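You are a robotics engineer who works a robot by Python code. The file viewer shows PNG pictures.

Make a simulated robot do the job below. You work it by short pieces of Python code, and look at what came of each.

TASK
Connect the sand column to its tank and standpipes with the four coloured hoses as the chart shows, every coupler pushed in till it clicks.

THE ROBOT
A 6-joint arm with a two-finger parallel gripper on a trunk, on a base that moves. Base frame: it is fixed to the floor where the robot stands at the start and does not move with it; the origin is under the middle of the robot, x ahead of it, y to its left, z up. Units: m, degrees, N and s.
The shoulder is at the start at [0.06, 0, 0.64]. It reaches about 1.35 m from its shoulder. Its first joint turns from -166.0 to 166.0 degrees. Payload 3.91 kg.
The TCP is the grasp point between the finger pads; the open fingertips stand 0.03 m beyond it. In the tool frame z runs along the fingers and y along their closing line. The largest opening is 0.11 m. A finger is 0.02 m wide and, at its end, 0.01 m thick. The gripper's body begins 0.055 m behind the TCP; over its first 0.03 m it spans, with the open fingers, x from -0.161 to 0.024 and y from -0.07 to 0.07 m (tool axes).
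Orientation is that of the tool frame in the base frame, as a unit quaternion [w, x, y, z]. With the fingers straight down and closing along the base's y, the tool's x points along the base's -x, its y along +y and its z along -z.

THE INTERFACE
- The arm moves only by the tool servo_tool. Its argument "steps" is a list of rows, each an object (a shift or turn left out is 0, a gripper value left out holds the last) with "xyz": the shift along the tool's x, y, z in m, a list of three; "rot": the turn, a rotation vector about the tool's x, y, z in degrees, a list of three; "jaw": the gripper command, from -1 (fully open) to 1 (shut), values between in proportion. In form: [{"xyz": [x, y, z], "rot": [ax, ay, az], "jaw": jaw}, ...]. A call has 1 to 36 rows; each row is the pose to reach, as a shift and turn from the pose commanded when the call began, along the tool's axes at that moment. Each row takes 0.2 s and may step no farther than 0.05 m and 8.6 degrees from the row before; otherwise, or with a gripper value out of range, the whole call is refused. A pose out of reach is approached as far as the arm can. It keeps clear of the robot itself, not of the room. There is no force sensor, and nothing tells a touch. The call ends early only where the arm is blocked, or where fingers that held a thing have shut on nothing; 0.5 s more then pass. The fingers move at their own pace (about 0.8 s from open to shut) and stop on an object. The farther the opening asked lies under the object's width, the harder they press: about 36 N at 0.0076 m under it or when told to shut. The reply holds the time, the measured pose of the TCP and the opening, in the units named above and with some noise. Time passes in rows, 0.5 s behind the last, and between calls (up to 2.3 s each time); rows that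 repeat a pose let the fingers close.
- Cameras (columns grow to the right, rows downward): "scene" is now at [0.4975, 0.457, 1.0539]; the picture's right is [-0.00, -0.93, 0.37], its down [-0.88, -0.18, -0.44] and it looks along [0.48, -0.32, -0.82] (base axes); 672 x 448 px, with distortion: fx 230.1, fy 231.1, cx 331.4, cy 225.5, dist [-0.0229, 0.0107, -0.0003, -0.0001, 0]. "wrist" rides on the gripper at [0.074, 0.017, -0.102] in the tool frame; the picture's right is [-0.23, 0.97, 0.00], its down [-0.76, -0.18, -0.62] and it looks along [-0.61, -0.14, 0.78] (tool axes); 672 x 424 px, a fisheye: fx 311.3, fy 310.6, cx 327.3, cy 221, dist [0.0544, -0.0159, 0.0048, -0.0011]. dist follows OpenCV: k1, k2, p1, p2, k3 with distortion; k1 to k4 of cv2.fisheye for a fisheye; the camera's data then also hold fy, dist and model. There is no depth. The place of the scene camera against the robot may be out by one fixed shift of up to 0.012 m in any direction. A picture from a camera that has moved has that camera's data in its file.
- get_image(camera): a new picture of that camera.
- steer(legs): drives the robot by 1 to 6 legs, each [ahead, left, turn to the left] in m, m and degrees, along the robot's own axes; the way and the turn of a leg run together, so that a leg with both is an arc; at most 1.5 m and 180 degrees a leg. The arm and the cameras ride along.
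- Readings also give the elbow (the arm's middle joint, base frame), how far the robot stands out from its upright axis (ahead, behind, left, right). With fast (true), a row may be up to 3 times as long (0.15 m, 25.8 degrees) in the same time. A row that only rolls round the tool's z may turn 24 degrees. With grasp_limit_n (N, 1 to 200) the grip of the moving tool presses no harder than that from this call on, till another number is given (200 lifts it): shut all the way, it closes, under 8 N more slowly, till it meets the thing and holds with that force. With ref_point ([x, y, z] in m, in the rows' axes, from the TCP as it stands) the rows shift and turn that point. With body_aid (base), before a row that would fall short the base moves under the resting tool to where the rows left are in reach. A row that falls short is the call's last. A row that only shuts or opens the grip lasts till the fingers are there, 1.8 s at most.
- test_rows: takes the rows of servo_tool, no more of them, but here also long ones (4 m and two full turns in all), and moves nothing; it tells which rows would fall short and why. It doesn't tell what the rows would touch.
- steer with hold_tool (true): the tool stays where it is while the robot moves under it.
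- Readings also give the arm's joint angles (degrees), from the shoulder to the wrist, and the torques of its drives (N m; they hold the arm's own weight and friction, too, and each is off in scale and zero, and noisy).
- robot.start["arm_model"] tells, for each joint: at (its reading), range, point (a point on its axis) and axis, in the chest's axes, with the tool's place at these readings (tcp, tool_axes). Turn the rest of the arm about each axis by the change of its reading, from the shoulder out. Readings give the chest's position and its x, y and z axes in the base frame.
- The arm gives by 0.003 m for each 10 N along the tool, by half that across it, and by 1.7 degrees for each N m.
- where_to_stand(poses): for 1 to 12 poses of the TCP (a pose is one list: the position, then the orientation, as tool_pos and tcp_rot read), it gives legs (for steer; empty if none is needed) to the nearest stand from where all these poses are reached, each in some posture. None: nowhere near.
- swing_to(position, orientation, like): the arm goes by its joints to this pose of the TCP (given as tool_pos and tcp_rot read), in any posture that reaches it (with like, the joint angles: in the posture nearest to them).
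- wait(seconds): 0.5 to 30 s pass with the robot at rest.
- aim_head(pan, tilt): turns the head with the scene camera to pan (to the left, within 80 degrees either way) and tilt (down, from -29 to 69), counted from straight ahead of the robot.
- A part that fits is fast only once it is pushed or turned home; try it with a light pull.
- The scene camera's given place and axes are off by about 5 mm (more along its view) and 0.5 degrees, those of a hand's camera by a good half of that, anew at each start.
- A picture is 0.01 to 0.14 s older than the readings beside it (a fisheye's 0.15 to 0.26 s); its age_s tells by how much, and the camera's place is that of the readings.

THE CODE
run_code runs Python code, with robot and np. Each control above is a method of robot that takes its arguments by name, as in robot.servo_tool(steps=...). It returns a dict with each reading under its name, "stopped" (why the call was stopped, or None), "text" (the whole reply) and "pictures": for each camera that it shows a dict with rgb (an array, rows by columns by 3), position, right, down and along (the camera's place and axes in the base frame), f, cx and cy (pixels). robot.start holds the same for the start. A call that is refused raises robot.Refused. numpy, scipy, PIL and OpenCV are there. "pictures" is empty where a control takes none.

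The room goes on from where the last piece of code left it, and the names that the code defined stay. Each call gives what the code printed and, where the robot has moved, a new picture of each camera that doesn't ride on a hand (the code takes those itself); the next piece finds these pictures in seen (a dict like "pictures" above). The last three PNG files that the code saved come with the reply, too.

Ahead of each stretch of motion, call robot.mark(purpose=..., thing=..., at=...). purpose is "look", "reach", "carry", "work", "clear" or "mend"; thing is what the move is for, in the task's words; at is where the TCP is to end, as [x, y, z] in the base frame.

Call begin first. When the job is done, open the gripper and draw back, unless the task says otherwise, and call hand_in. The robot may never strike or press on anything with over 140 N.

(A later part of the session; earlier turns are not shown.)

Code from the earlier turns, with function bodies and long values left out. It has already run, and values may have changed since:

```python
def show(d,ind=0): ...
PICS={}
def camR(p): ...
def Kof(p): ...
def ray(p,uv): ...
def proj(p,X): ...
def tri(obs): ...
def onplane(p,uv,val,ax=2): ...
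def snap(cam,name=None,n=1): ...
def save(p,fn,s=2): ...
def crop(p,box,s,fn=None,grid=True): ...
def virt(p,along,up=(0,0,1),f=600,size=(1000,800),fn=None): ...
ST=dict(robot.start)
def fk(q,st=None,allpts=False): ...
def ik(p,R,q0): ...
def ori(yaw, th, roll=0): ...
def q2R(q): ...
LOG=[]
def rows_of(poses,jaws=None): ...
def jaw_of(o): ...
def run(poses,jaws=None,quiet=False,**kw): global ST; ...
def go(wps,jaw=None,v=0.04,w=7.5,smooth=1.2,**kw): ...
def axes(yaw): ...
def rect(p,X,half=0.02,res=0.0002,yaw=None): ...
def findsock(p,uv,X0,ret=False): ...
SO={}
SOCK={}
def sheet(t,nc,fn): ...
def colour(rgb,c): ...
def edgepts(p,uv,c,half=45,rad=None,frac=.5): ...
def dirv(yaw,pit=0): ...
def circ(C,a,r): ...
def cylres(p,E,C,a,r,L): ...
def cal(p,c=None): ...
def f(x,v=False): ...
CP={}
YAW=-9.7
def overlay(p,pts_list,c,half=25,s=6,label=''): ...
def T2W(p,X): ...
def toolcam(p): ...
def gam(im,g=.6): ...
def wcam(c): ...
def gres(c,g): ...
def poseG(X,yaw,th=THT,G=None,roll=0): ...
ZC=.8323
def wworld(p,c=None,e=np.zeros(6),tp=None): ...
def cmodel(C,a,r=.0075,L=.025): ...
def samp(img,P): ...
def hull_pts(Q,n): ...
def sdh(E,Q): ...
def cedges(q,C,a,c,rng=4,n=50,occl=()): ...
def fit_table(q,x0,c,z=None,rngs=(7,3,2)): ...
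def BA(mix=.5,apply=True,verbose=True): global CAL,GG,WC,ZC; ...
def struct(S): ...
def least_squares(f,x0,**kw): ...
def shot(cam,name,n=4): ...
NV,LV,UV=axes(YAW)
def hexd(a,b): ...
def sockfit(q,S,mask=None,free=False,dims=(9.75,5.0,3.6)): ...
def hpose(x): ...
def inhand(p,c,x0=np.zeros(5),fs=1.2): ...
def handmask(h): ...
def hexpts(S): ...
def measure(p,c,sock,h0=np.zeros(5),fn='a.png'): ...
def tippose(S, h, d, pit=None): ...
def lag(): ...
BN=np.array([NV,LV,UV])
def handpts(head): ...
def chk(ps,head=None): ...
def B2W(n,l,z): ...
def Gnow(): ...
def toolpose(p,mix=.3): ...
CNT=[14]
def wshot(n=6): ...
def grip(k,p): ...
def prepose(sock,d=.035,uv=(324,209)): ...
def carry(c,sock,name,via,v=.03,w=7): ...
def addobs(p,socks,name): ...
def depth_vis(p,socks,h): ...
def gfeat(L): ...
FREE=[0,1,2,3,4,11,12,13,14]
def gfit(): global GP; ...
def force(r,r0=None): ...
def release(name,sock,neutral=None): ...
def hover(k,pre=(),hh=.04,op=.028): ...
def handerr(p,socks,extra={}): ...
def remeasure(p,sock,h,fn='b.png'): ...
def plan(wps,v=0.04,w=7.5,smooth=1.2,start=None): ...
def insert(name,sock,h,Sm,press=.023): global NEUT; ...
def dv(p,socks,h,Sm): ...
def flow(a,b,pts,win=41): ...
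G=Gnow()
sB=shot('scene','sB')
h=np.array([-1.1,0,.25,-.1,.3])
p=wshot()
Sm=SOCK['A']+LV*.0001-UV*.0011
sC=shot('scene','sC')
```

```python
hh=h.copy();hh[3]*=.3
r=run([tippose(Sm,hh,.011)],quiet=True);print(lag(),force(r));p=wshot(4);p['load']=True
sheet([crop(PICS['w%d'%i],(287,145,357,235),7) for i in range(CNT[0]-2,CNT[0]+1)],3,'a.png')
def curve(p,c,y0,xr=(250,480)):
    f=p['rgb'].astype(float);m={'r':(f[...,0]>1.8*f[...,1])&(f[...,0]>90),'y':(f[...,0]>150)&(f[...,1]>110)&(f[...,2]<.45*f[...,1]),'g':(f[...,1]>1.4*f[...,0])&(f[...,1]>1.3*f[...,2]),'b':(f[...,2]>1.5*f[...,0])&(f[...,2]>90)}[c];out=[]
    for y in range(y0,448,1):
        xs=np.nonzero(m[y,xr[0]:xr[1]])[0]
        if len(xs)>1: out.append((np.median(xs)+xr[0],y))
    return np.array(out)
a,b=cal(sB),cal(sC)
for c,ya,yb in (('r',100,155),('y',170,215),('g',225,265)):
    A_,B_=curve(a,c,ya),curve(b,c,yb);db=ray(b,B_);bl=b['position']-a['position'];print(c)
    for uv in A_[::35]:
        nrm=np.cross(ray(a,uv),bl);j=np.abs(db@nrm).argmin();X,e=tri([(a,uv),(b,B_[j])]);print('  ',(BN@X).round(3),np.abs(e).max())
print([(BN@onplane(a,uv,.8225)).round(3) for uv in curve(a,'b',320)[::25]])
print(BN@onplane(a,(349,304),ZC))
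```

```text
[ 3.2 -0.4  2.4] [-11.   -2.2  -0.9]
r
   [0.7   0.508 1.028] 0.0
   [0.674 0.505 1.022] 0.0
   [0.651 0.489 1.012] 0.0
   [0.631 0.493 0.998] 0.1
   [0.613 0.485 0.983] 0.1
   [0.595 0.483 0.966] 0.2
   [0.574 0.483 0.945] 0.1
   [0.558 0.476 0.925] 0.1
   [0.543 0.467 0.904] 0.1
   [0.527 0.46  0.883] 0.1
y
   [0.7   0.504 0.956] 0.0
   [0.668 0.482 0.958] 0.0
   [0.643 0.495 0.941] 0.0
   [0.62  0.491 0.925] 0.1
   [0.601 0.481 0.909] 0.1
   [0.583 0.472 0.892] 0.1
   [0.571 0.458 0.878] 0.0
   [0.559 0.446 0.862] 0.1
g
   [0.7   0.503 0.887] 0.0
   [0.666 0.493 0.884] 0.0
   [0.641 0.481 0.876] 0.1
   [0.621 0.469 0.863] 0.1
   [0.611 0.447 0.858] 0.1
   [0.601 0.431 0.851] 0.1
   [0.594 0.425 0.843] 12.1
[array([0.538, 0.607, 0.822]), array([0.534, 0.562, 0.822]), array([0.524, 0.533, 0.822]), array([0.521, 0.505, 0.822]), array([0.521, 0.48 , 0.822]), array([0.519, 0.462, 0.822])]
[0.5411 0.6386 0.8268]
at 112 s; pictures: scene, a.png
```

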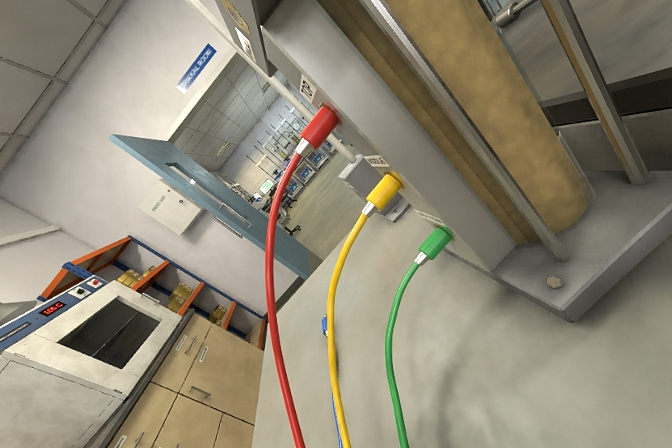

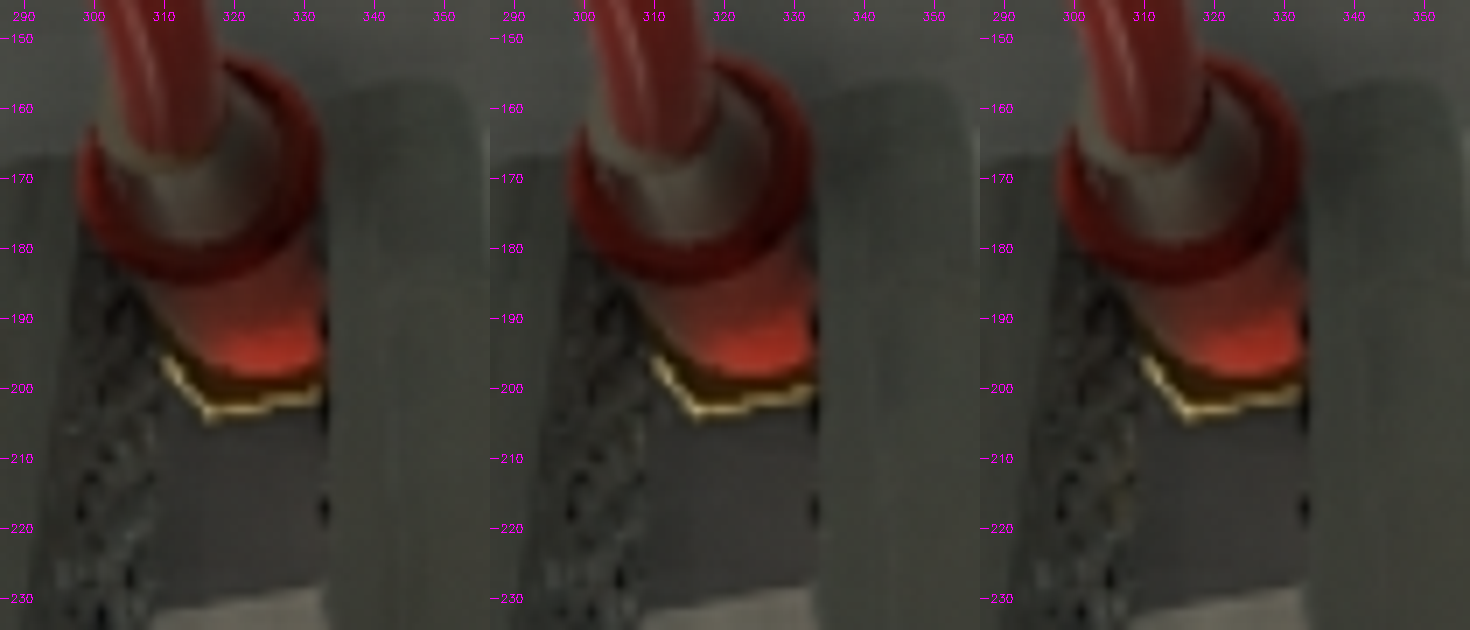

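```python
CP['bR']=np.array([.5262,-.0955,-97.])
w=release('red','A')
robot.mark(purpose='reach',thing='blue hose coupler',at=poseG(np.r_[CP['bR'][:2],ZC],CP['bR'][2])[0].tolist())
ok,p=hover('bR',[w,poseG(B2W(.55,.02,.905),-90)])
```

```text
n 18 qmin [-16.  -9.   0. 115. -45.  30.  43.] qmax [ -7.  -2.   0. 122. -29.  80. 117.] max step [2. 2. 0. 1. 4. 4. 9.]
  clear {'abc': (0.0129, 0, 0), 'board': (0.0274, 0, 0), 'bench': (0.0413, 17, 6)}
t 117.2 pos [0.5265, -0.077, 0.8894] err mm [-2.  -0.5 -0.2] deg [ 0.32 -0.04  0.15] open 0.0283 stop None 
   q [-7.0, -7.5, 0.0, 122.4, -41.0, 80.1, 116.8] tau [-1.78, -14.58, 1.25, -18.84, -0.83, 0.5, -0.65]
bR was [  0.5262  -0.0955 -97.    ] now [  0.5269  -0.0957 -96.2332] 0.3538862669816609 39
at 117 s; pictures: scene, h.png
```

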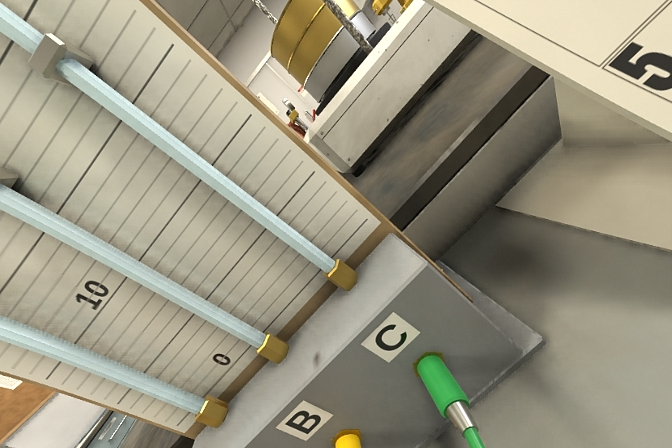

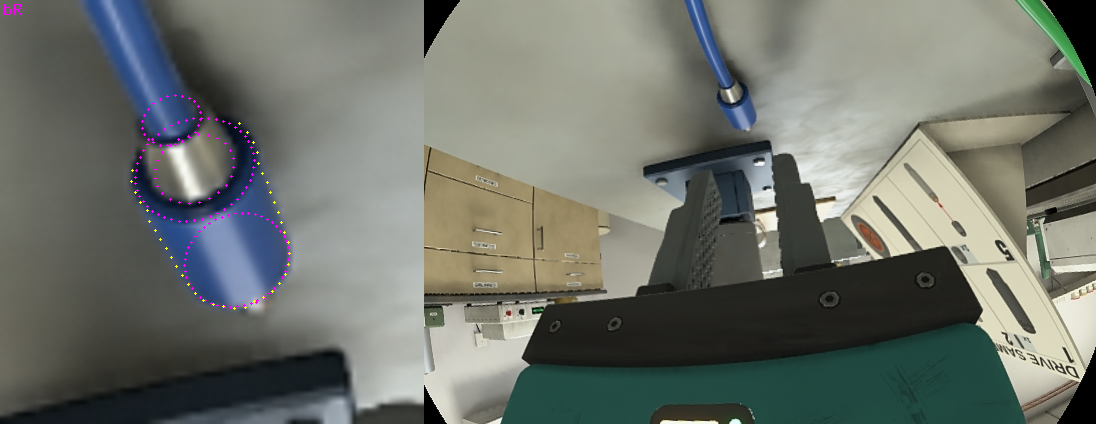

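```python
CP['bR'][:2]-=dirv(CP['bR'][2])[:2]*.001
h,p=grip('bR',p)
if abs(ST['opening']-.0144)<.001 and abs(h[2])<2.5:
    G=Gnow();h,Sm,pp=carry('b','INLET','blue',[poseG(G+UV*.045+LV*.008-NV*.005,-96),poseG(B2W(.41,.17,.94),-85),poseG(B2W(.47,.42,1.08),-40)],v=.035);FREE.append(len(LOG)-1);gfit()
    sD=shot('scene','sD')
```

```text
off [-1.7049 -0.0271 -0.2022]
t 118.9 pos [0.5288, -0.0746, 0.8496] err mm [-2.   1.1 -0.1] deg [0.26 0.12 0.02] open 0.0141 stop None 
   q [-7.2, -5.7, 0.0, 125.2, -41.8, 76.6, 119.5] tau [-1.25, -15.18, 1.8, -18.31, -0.81, 0.49, -0.67]
in hand [-1.9023  0.1564  1.2351 -0.0306  1.6088] 0.25315627865737156
pre offset [10.3 -2.3]
n 26 qmin [-50. -14.   0.  79. -42.  65.  55.] qmax [ -7.   9.   0. 125. -33.  96. 122.] max step [4. 2. 0. 3. 2. 4. 6.]
  clear {'bench': (0.009, 0, 6)}
t 125.1 pos [0.7324, 0.3936, 1.1308] err mm [-3.   0.1  1.2] deg [ 0.05 -0.01 -0.36] open 0.0141 stop None 
   q [-37.8, 8.3, 0.0, 79.6, -33.1, 64.8, 54.9] tau [-1.46, -33.32, 1.43, -19.94, -0.55, -0.6, -0.69]
in hand f,l,u,yaw,pitch [-1.26  0.03  0.86 -0.21  0.7 ] 0.2 | socket offset l,u [-0.22 -0.03] 4.9
grav rms 0.9212676435441522
at 125 s; pictures: scene, g.png, w.png, a.png
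```

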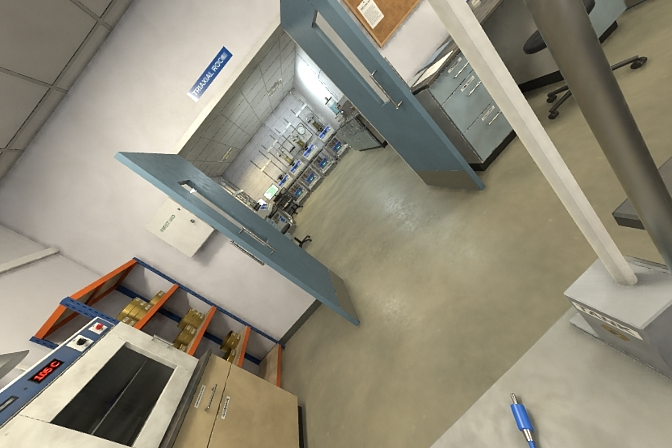

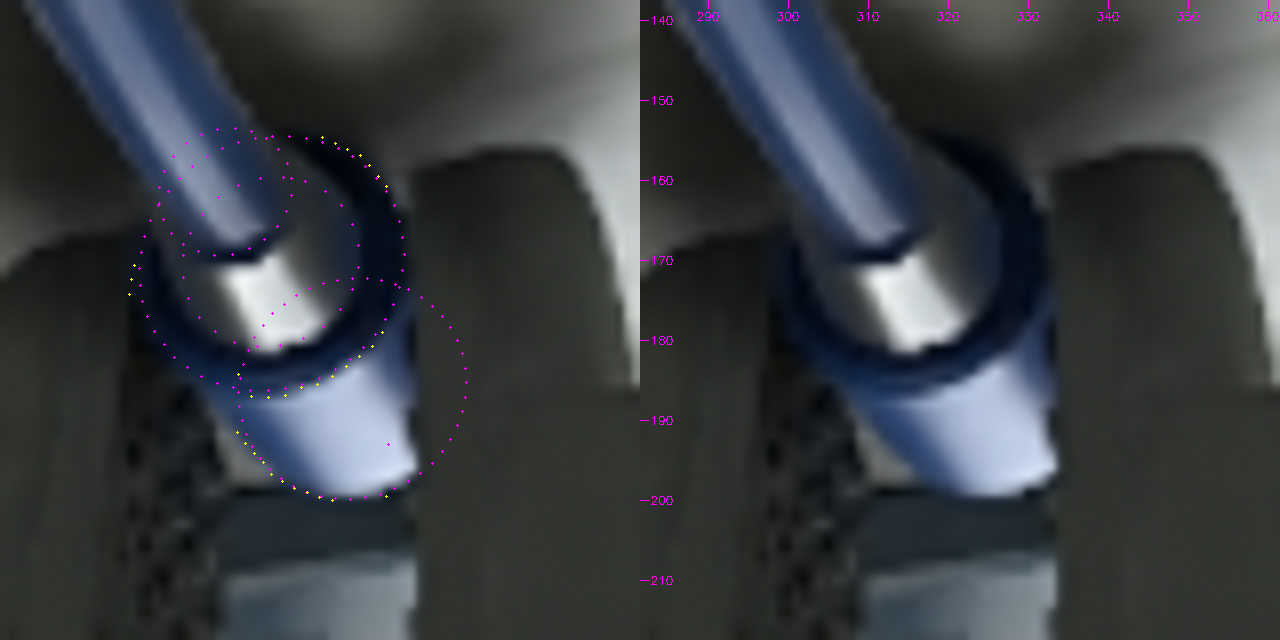

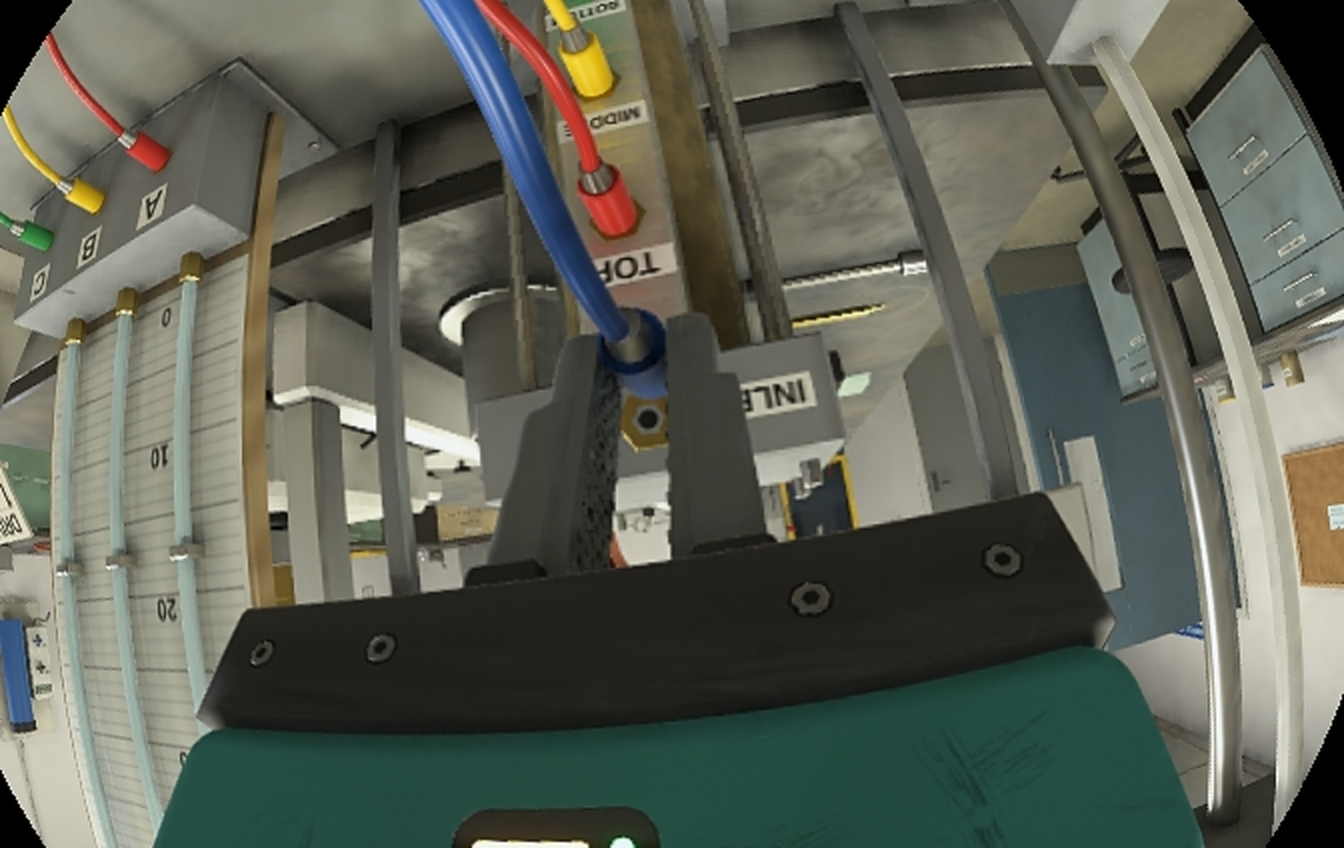

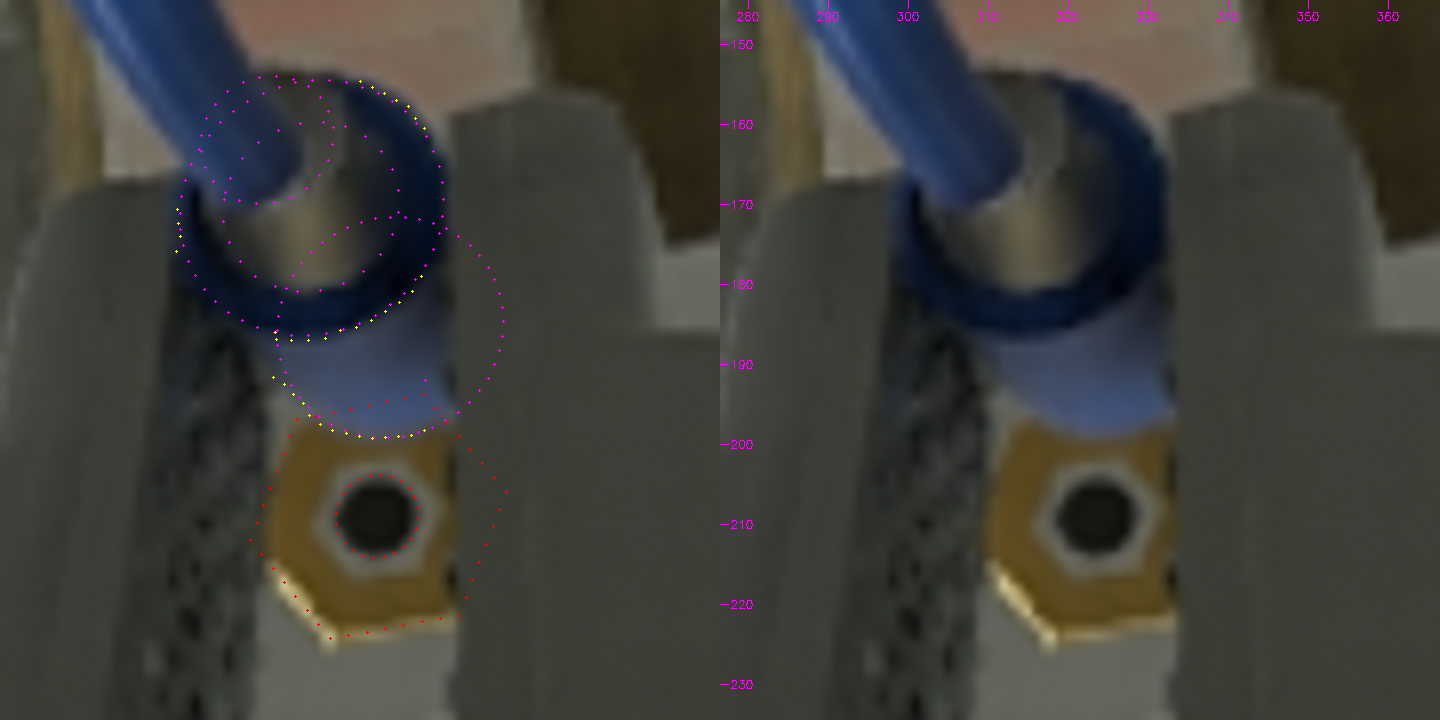

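```python
qq=cal(sD);X0=onplane(qq,(521,417),ZC);X1=onplane(qq,(513,395),ZC);y0=np.degrees(np.arctan2(*(X1-X0)[1::-1]))
x,E,e=fit_table(qq,np.r_[X0[:2],y0],'b',rngs=(3,2,2));print('bL',x,e,BN@np.r_[x[:2],ZC]);CP['bL']=x
h=np.array([-1.3,.03,.9,-.1,.7]);Sm=SOCK['INLET']+LV*.0001-UV*.0006
insert('blue','INLET',h,Sm,.0222);sE=shot('scene','sE')
```

```text
bL [ 0.7215  0.6875 48.8816] 0.10932860918535425 [0.5954 0.7993 0.8268]
n 1 qmin [-38.   8.   0.  75. -33.  64.  50.] qmax [-34.  12.   0.  80. -30.  65.  55.] max step [4. 4. 0. 5. 3. 1. 5.]
  clear {'column': (0.0025, 0, 0)}
entry [-1.6 -0.3  1.5] [ 3.8 -1.3 -2. ]
press [-9.3 -1.   2.6] [22.9 -0.1  1.1]
pull 0.010397000000000002 [ 2.6 -0.6  0.7] [-5.1 -3.6 -2.5] moved 0.0
at 129 s; pictures: scene, a.png
```

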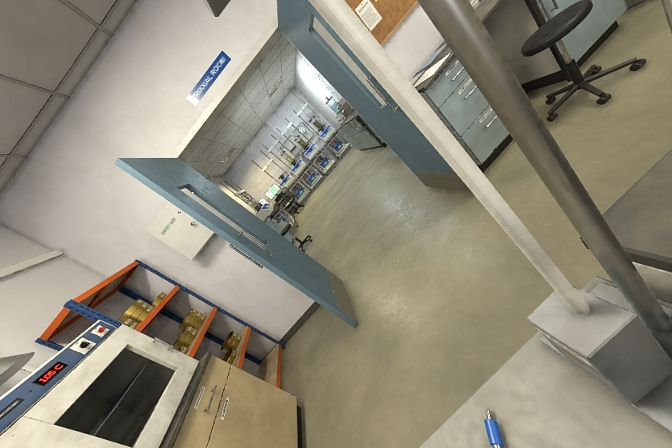

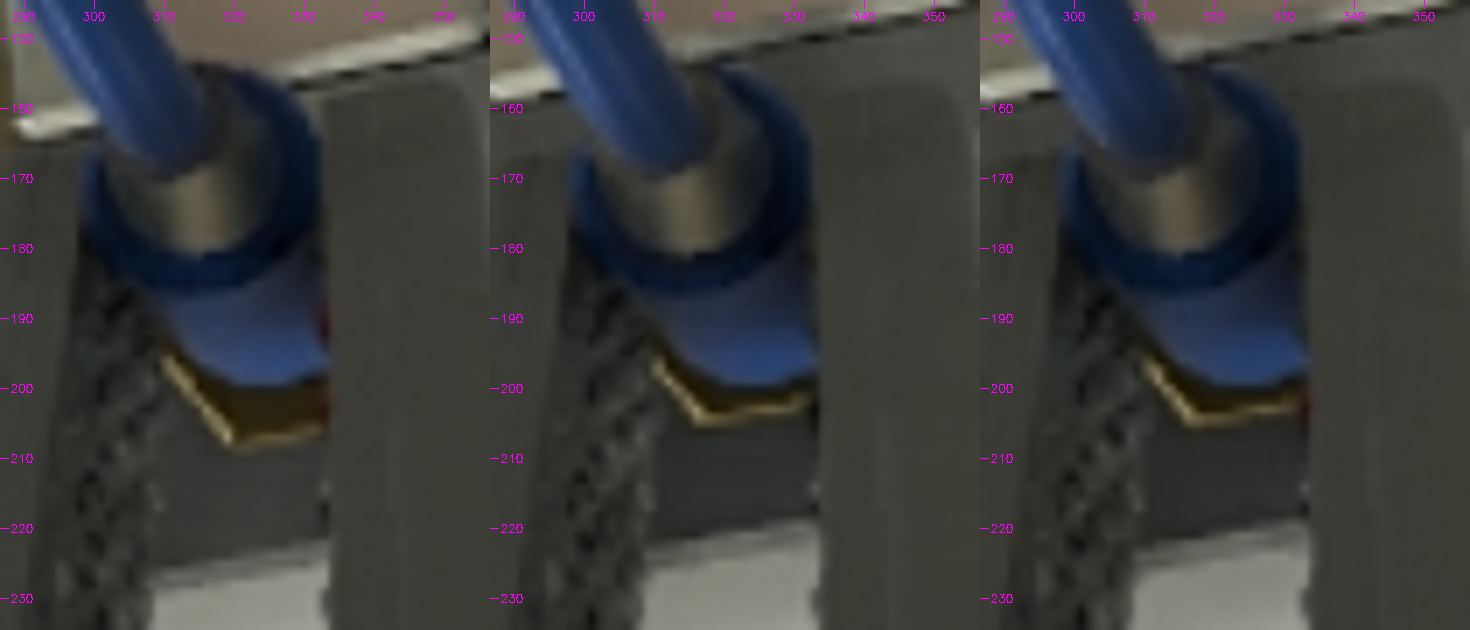

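```python
hh=h.copy();hh[3]*=.3
r=run([tippose(Sm,hh,.009)],quiet=True);print(lag(),force(r));p=wshot(4);p['load']=True
sheet([crop(PICS['w%d'%i],(287,145,357,235),7) for i in range(CNT[0]-2,CNT[0]+1)],3,'a.png')
qq=cal(sE);x,E,e=fit_table(qq,np.r_[onplane(qq,(494,433),ZC)[:2],49],'b',rngs=(3,2,2));print('bL',x,e,BN@np.r_[x[:2],ZC]);CP['bL']=x
```

```text
[ 3.6 -0.2  0.5] [-10.1  -1.1  -3. ]
bL [ 0.7243  0.6859 49.2832] 0.1138828136746497 [0.5984 0.7982 0.8268]
at 130 s; pictures: scene, a.png
```

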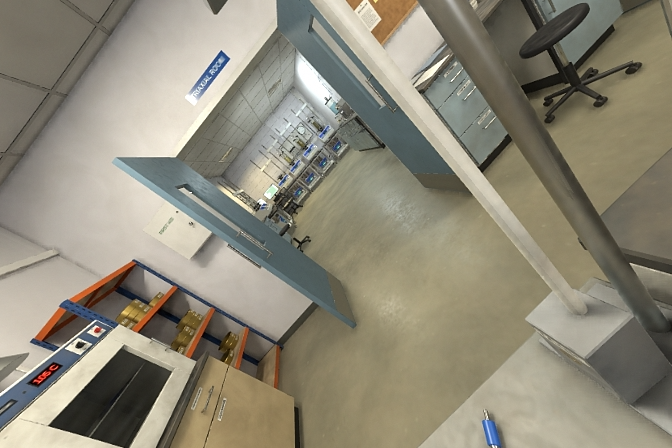

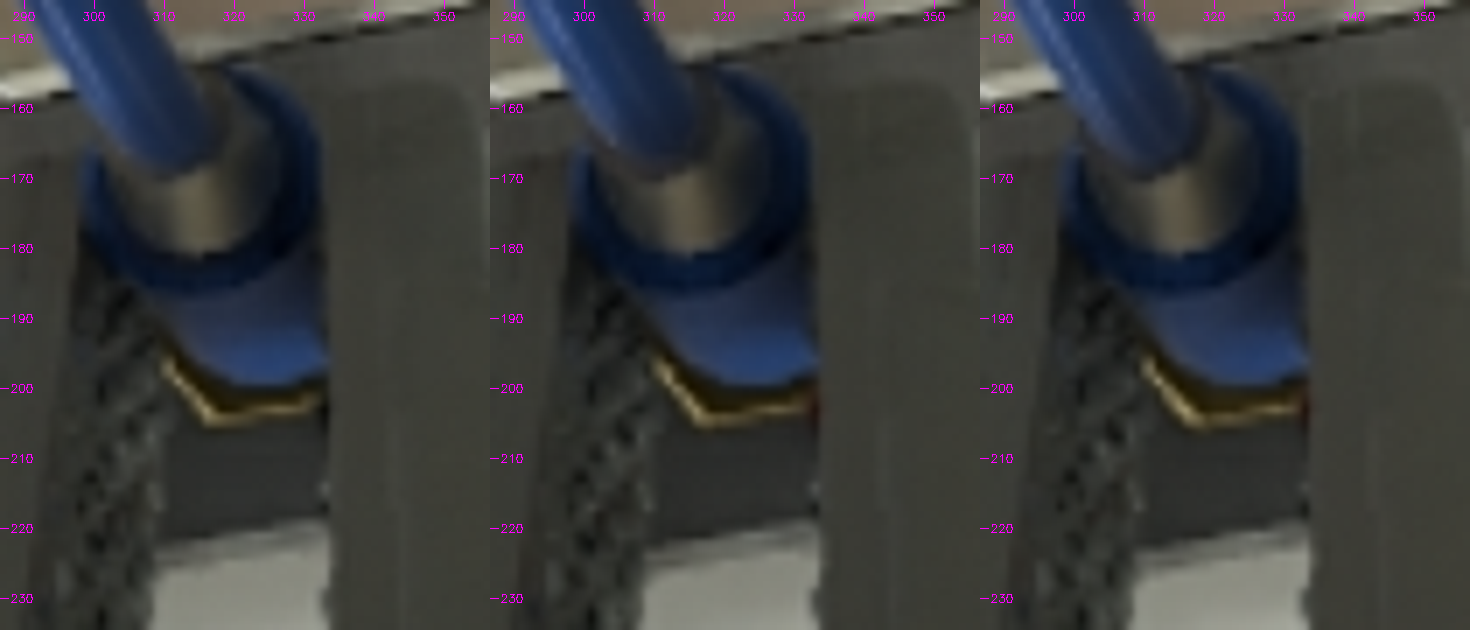

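```python
G=Gnow();via=[poseG(G-NV*.04+UV*.035,YAW),poseG(B2W(.62,.74,1.04),20)]
assert chk(plan(via+[poseG(np.r_[CP['bL'][:2],ZC+.04],CP['bL'][2])]))>.003
w=release('blue','INLET')
robot.mark(purpose='reach',thing='blue hose, other coupler',at=poseG(np.r_[CP['bL'][:2],ZC],CP['bL'][2])[0].tolist())
ok,p=hover('bL',via)
```

```text
n 16 qmin [-47.  10.   0.  75. -31.  30.  -8.] qmax [-34.  22.   0.  87.   5.  65.  51.] max step [ 2.  2.  0.  3.  7.  5. 10.]
  clear {'column': (0.0157, 0, 0), 'bench': (0.0413, 15, 6)}
n 16 qmin [-47.  10.   0.  75. -31.  30.  -8.] qmax [-34.  22.   0.  86.   5.  65.  51.] max step [ 2.  2.  0.  3.  7.  5. 10.]
  clear {'column': (0.0157, 0, 0), 'bench': (0.0413, 15, 6)}
t 134.2 pos [0.7107, 0.6712, 0.8916] err mm [-1.1 -0.2  2. ] deg [ 0.05 -0.1  -0.18] open 0.0283 stop None 
   q [-45.4, 21.3, 0.0, 86.9, 4.8, 29.6, -7.1] tau [-1.89, -46.31, 1.29, -19.66, 0.3, -0.96, -0.61]
bL was [ 0.7243  0.6859 49.2832] now [ 0.722   0.6846 48.2535] 0.13877445166352587 39
at 134 s; pictures: scene, h.png
```

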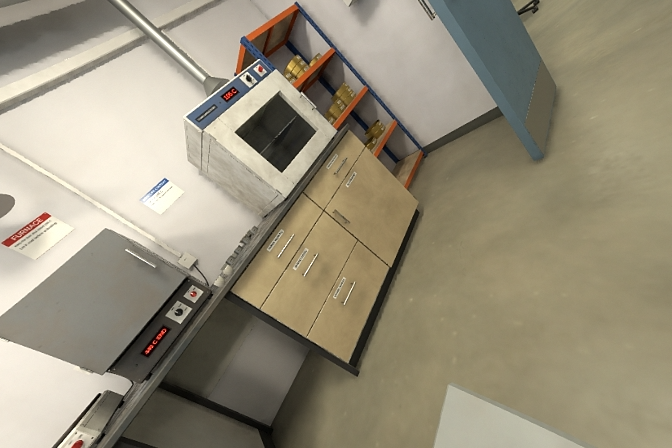

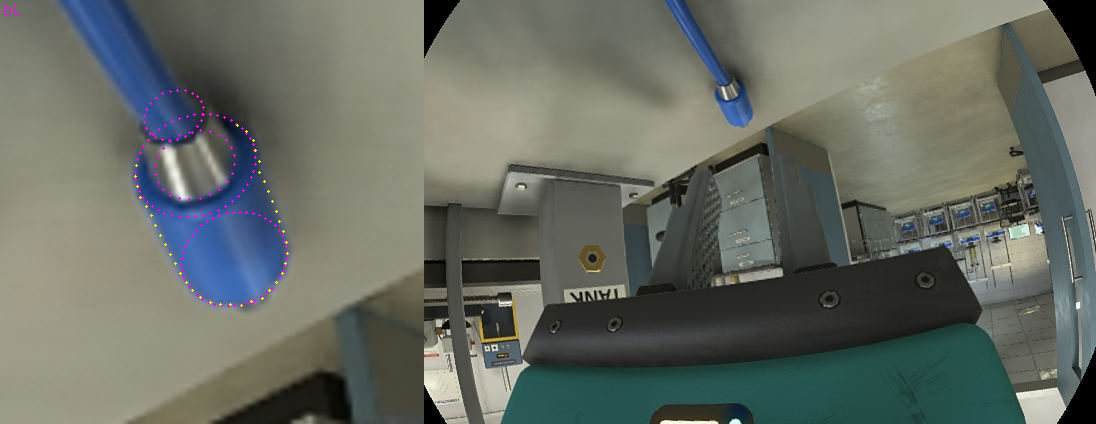

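```python
nm='w%d'%CNT[0];addobs(p,['TANK'],nm)
CP['bL'][:2]-=dirv(CP['bL'][2])[:2]*.0005
h,p=grip('bL',p)
if abs(ST['opening']-.0144)<.001 and abs(h[2])<2.5:
    G=Gnow();h,Sm,pp=carry('b','TANK','blue',[poseG(G+UV*.035,45)]);FREE.append(len(LOG)-1);gfit()
    X,e=tri([(wworld(PICS[nm]),SO['TANK'][nm]),(wworld(pp),proj(wworld(pp,tp=pp['cmd']),Sm))]);print(BN@X,e,BN@SOCK['TANK'])
```

```text
TANK [ 0.62 -1.96] 4.1
off [-0.6172 -0.6314  1.4571]
t 135.9 pos [0.7095, 0.6695, 0.848] err mm [-0.1 -1.1 -0.9] deg [-0.09  0.13 -0.1 ] open 0.0142 stop None 
   q [-45.6, 22.3, 0.0, 90.0, 4.0, 25.6, -5.6] tau [-0.9, -44.95, 1.08, -19.06, 0.22, -0.65, -0.62]
in hand [-0.3305  0.2958  1.8524 -0.0103 -0.0814] 0.21343056972761332
pre offset [10.3 -2.3]
n 13 qmin [-49.  22.   0.  69. -41.  26.  -6.] qmax [-46.  32.   0.  90.   4.  62.  74.] max step [ 1.  2.  0.  3.  8.  5. 12.]
  clear {'bench': (0.0069, 0, 6)}
t 138.8 pos [0.7795, 0.6608, 0.9098] err mm [-1.6 -0.1  0.9] deg [0.26 0.13 0.09] open 0.0141 stop None 
   q [-49.5, 31.2, 0.0, 69.3, -40.5, 61.4, 73.5] tau [-1.2, -54.89, 1.44, -20.68, -0.91, -0.19, -0.53]
in hand f,l,u,yaw,pitch [-0.02  0.37  1.69  0.02 -0.21] 0.19 | socket offset l,u [-1.16  0.32] 5.0
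grav rms 0.9361601463043993
[0.7364 0.7719 0.8883] [array([-0.2,  1.8]), array([-0., -2.])] [0.7397 0.7728 0.8885]
at 139 s; pictures: scene, g.png, w.png, a.png
```

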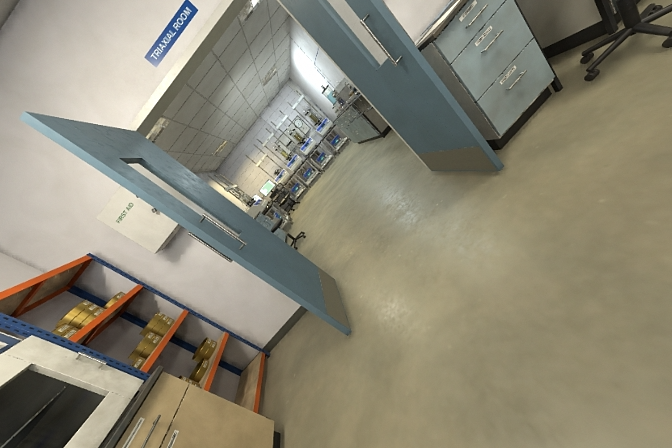

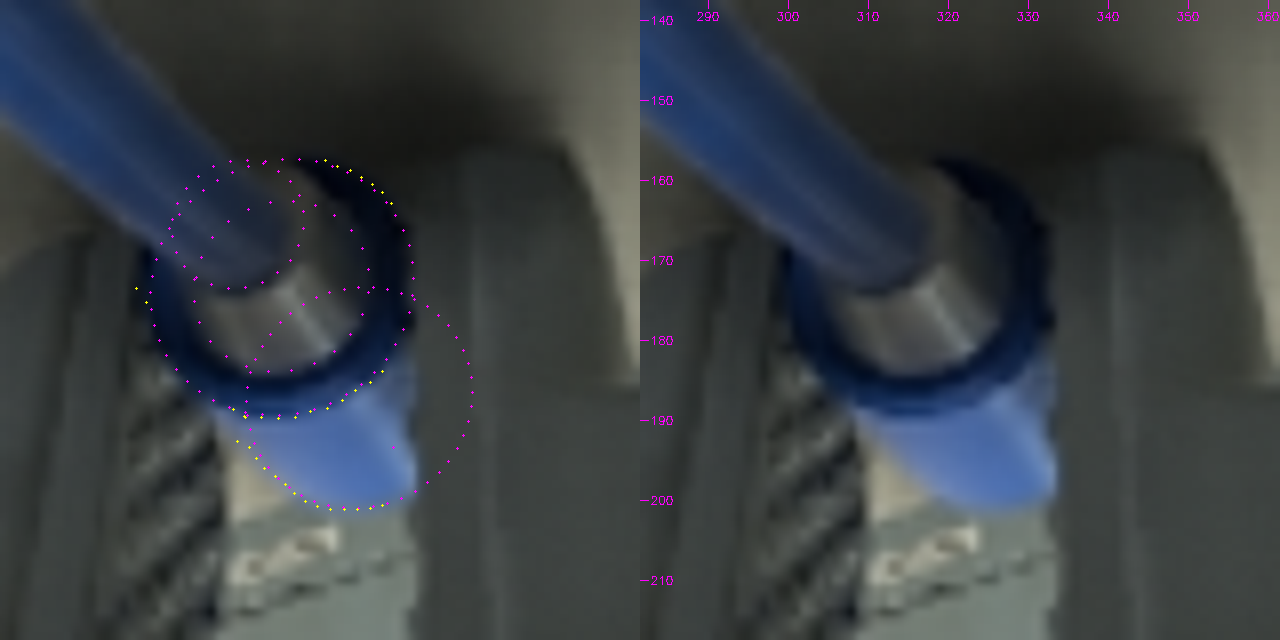

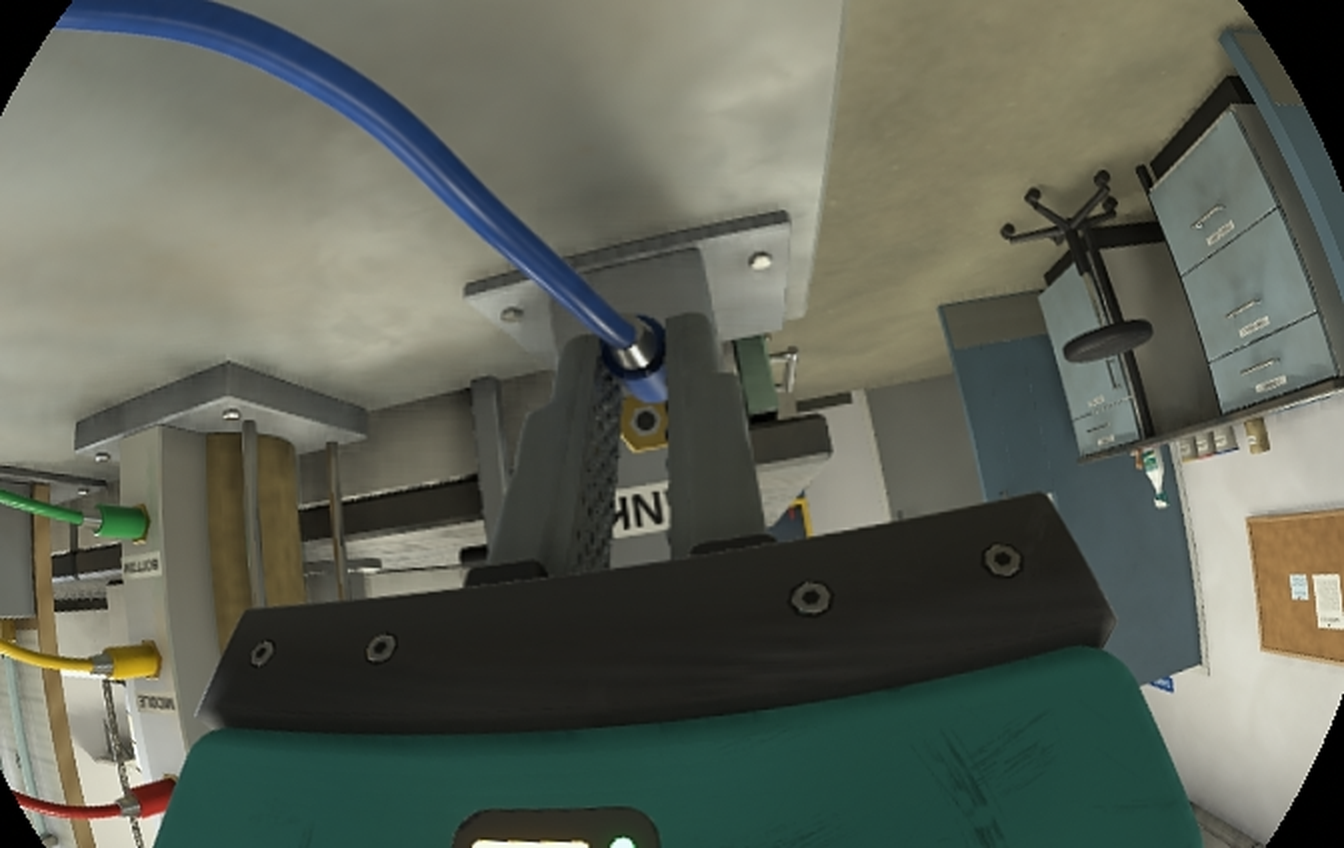

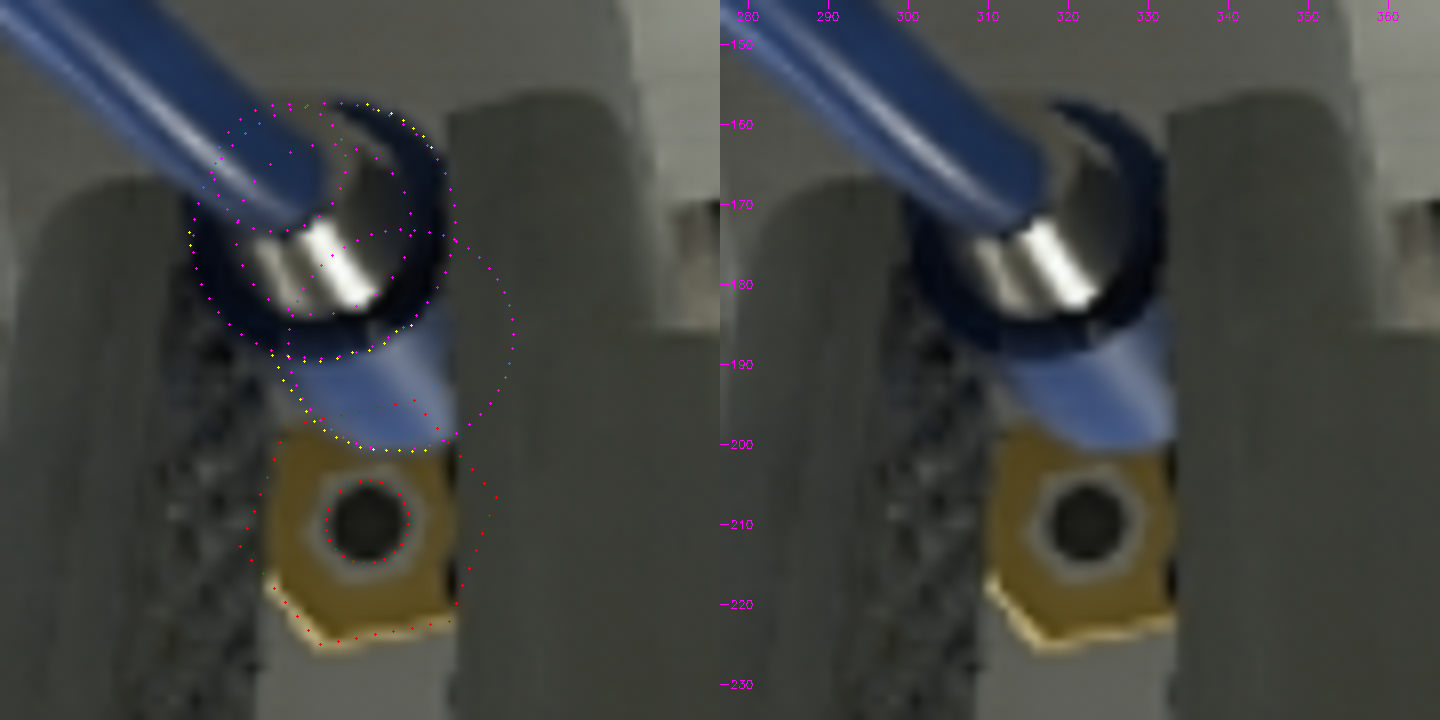

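```python
print(inhand(pp,'b',np.array([1.5,0,1,0,0]),fs=4)[0])
h=np.array([1.4,.15,1.2,0,-.2]);Sm=SOCK['TANK']-LV*.0005-UV*.0002
robot.mark(purpose='work',thing='blue hose coupler into TANK',at=tippose(Sm,h,.0145)[0].tolist())
r=go([tippose(Sm,h,-.008)],v=.012,smooth=.5);p=wshot();FREE.append(len(LOG)-1)
S2=remeasure(p,'TANK',h)
```

```text
[ 1.0464  0.2321  1.3867 -0.1761  0.3415]
t 140.2 pos [0.8024, 0.6455, 0.9119] err mm [-2.  -0.3  2.1] deg [ 0.01 -0.02  0.12] open 0.0141 stop None 
   q [-47.8, 31.6, 0.0, 68.7, -40.6, 60.4, 72.0] tau [-0.8, -56.08, 1.23, -20.45, -0.8, -0.36, -0.62]
socket offset l,u [-0.92 -0.9 ] 7.818493985881954
at 140 s; pictures: scene, b.png
```

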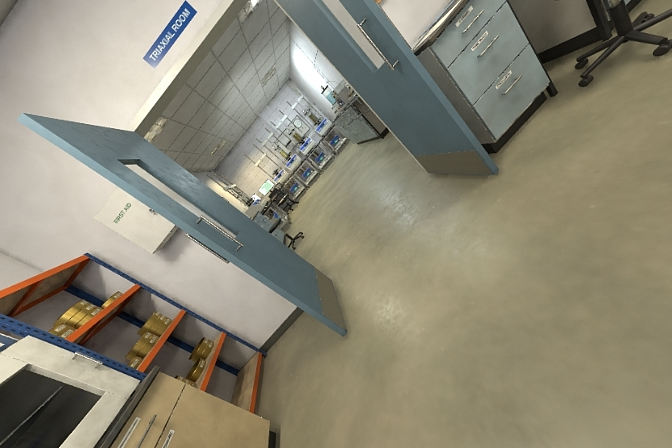

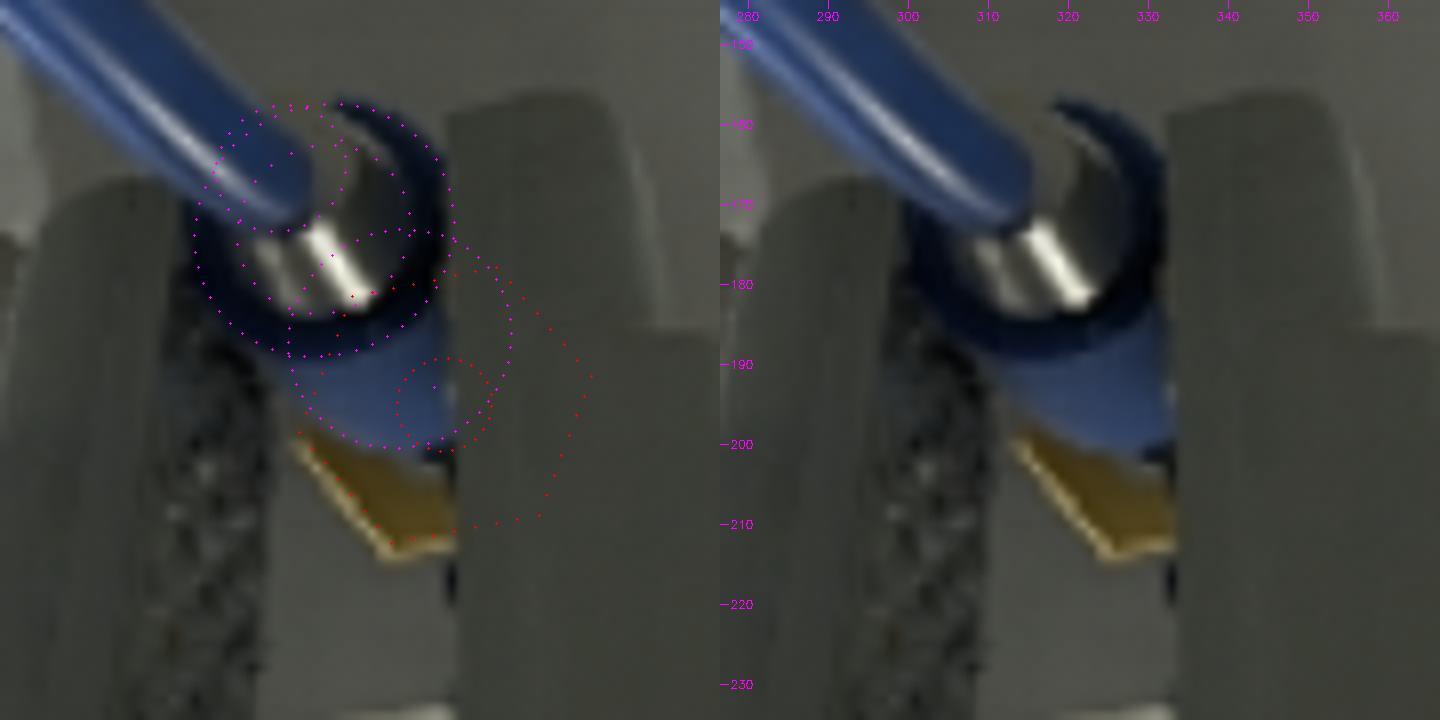

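```python
Sm=SOCK['TANK']-LV*.0007-UV*.0004
def insert(name,sock,h,Sm,press=.023):
    h=np.array(h,float);h[3]*=.3
    assert chk([tippose(Sm,h,.0155)])>0
    robot.mark(purpose='work',thing='%s hose coupler into %s'%(name,sock),at=tippose(Sm,h,.0145)[0].tolist())
    r=run([tippose(Sm,h,d) for d in (-.005,-.002,.001,.004,.007,.008)],quiet=True);F=force(r);print('entry',lag(),F);p1=wshot(4)
    if F[0]>10 or lag()[0]<-5 or r['stopped']:
        sheet([crop(p1,(287,145,357,235),8)],1,'a.png');print('NOT ENTERED');return False
    r=run([tippose(Sm-UV*u,h,d) for d,u in ((.012,0),(.017,.0002),(press-.002,.0007),(press,.001))],quiet=True);print('press',lag(),force(r));p2=wshot(4);t2=np.array(r['tool_pos'])
    if r['stopped']: return False
    F=force(r)[0];dp=float(np.clip(press-(F+10)*.00040,.007,.016))
    r=run([tippose(Sm-UV*u,h,d) for d,u in ((dp+.004,.0003),(dp+.001,0),(dp,0))],quiet=True);print('pull',dp,lag(),force(r),'moved',((np.array(r['tool_pos'])-t2)@NV*1e3).round(1));p3=wshot(4)
    for p in(p1,p2,p3):p['load']=True
    sheet([crop(p,(287,145,357,235),7) for p in (p1,p2,p3)],3,'a.png');return True
insert('blue','TANK',h,Sm,.0228)
```

```text
n 1 qmin [-48.  32.   0.  66. -41.  60.  70.] qmax [-46.  34.   0.  69. -40.  60.  72.] max step [1. 2. 0. 3. 1. 0. 2.]
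  clear {'tank': (0.0053, 0, 3), 'pipe': (0.0198, 0, 3)}
entry [-2.  -0.5  1.7] [ 2.3 -1.4 -0.6]
press [-9.4 -0.7  3.3] [21.8  4.1  0.1]
pull 0.01008 [ 3.7 -1.2  0.3] [-5.  -3.9 -2.2] moved 0.4
at 143 s; pictures: scene, a.png
```

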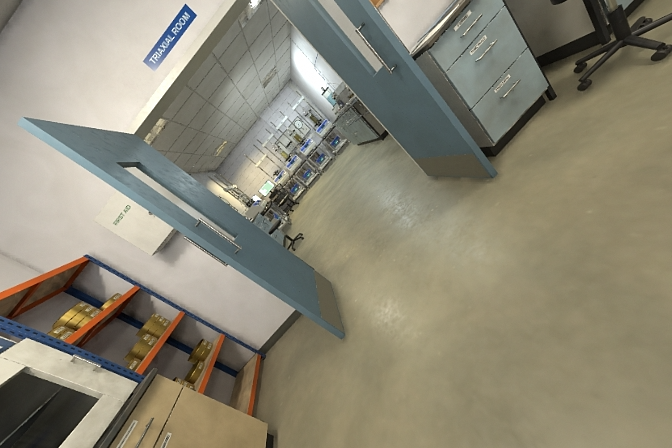

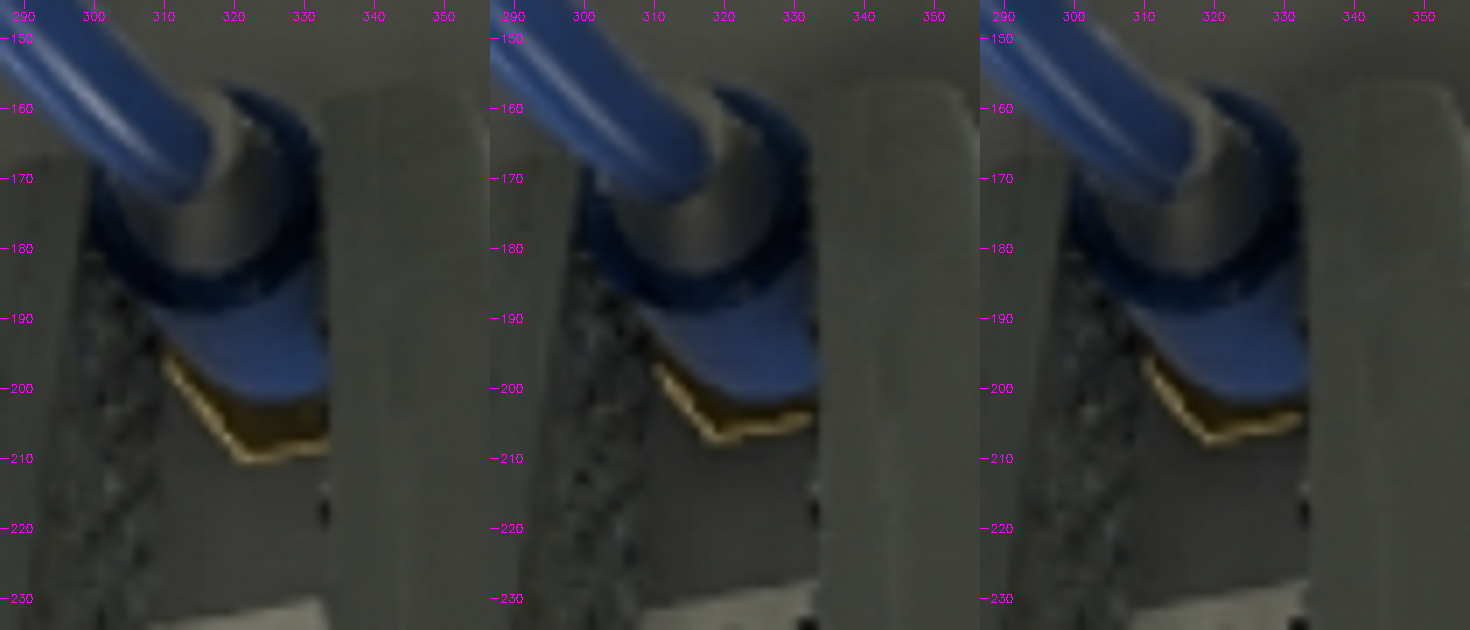

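```python
r=run([tippose(Sm,h,.0085)],quiet=True);print(lag(),force(r));p=wshot(4);p['load']=True
sheet([crop(PICS['w%d'%i],(287,145,357,235),7) for i in range(CNT[0]-2,CNT[0]+1)],3,'a.png')
```

```text
[ 3.5 -0.6  1.2] [-12.   -3.1  -2.7]
at 144 s; pictures: scene, a.png
```

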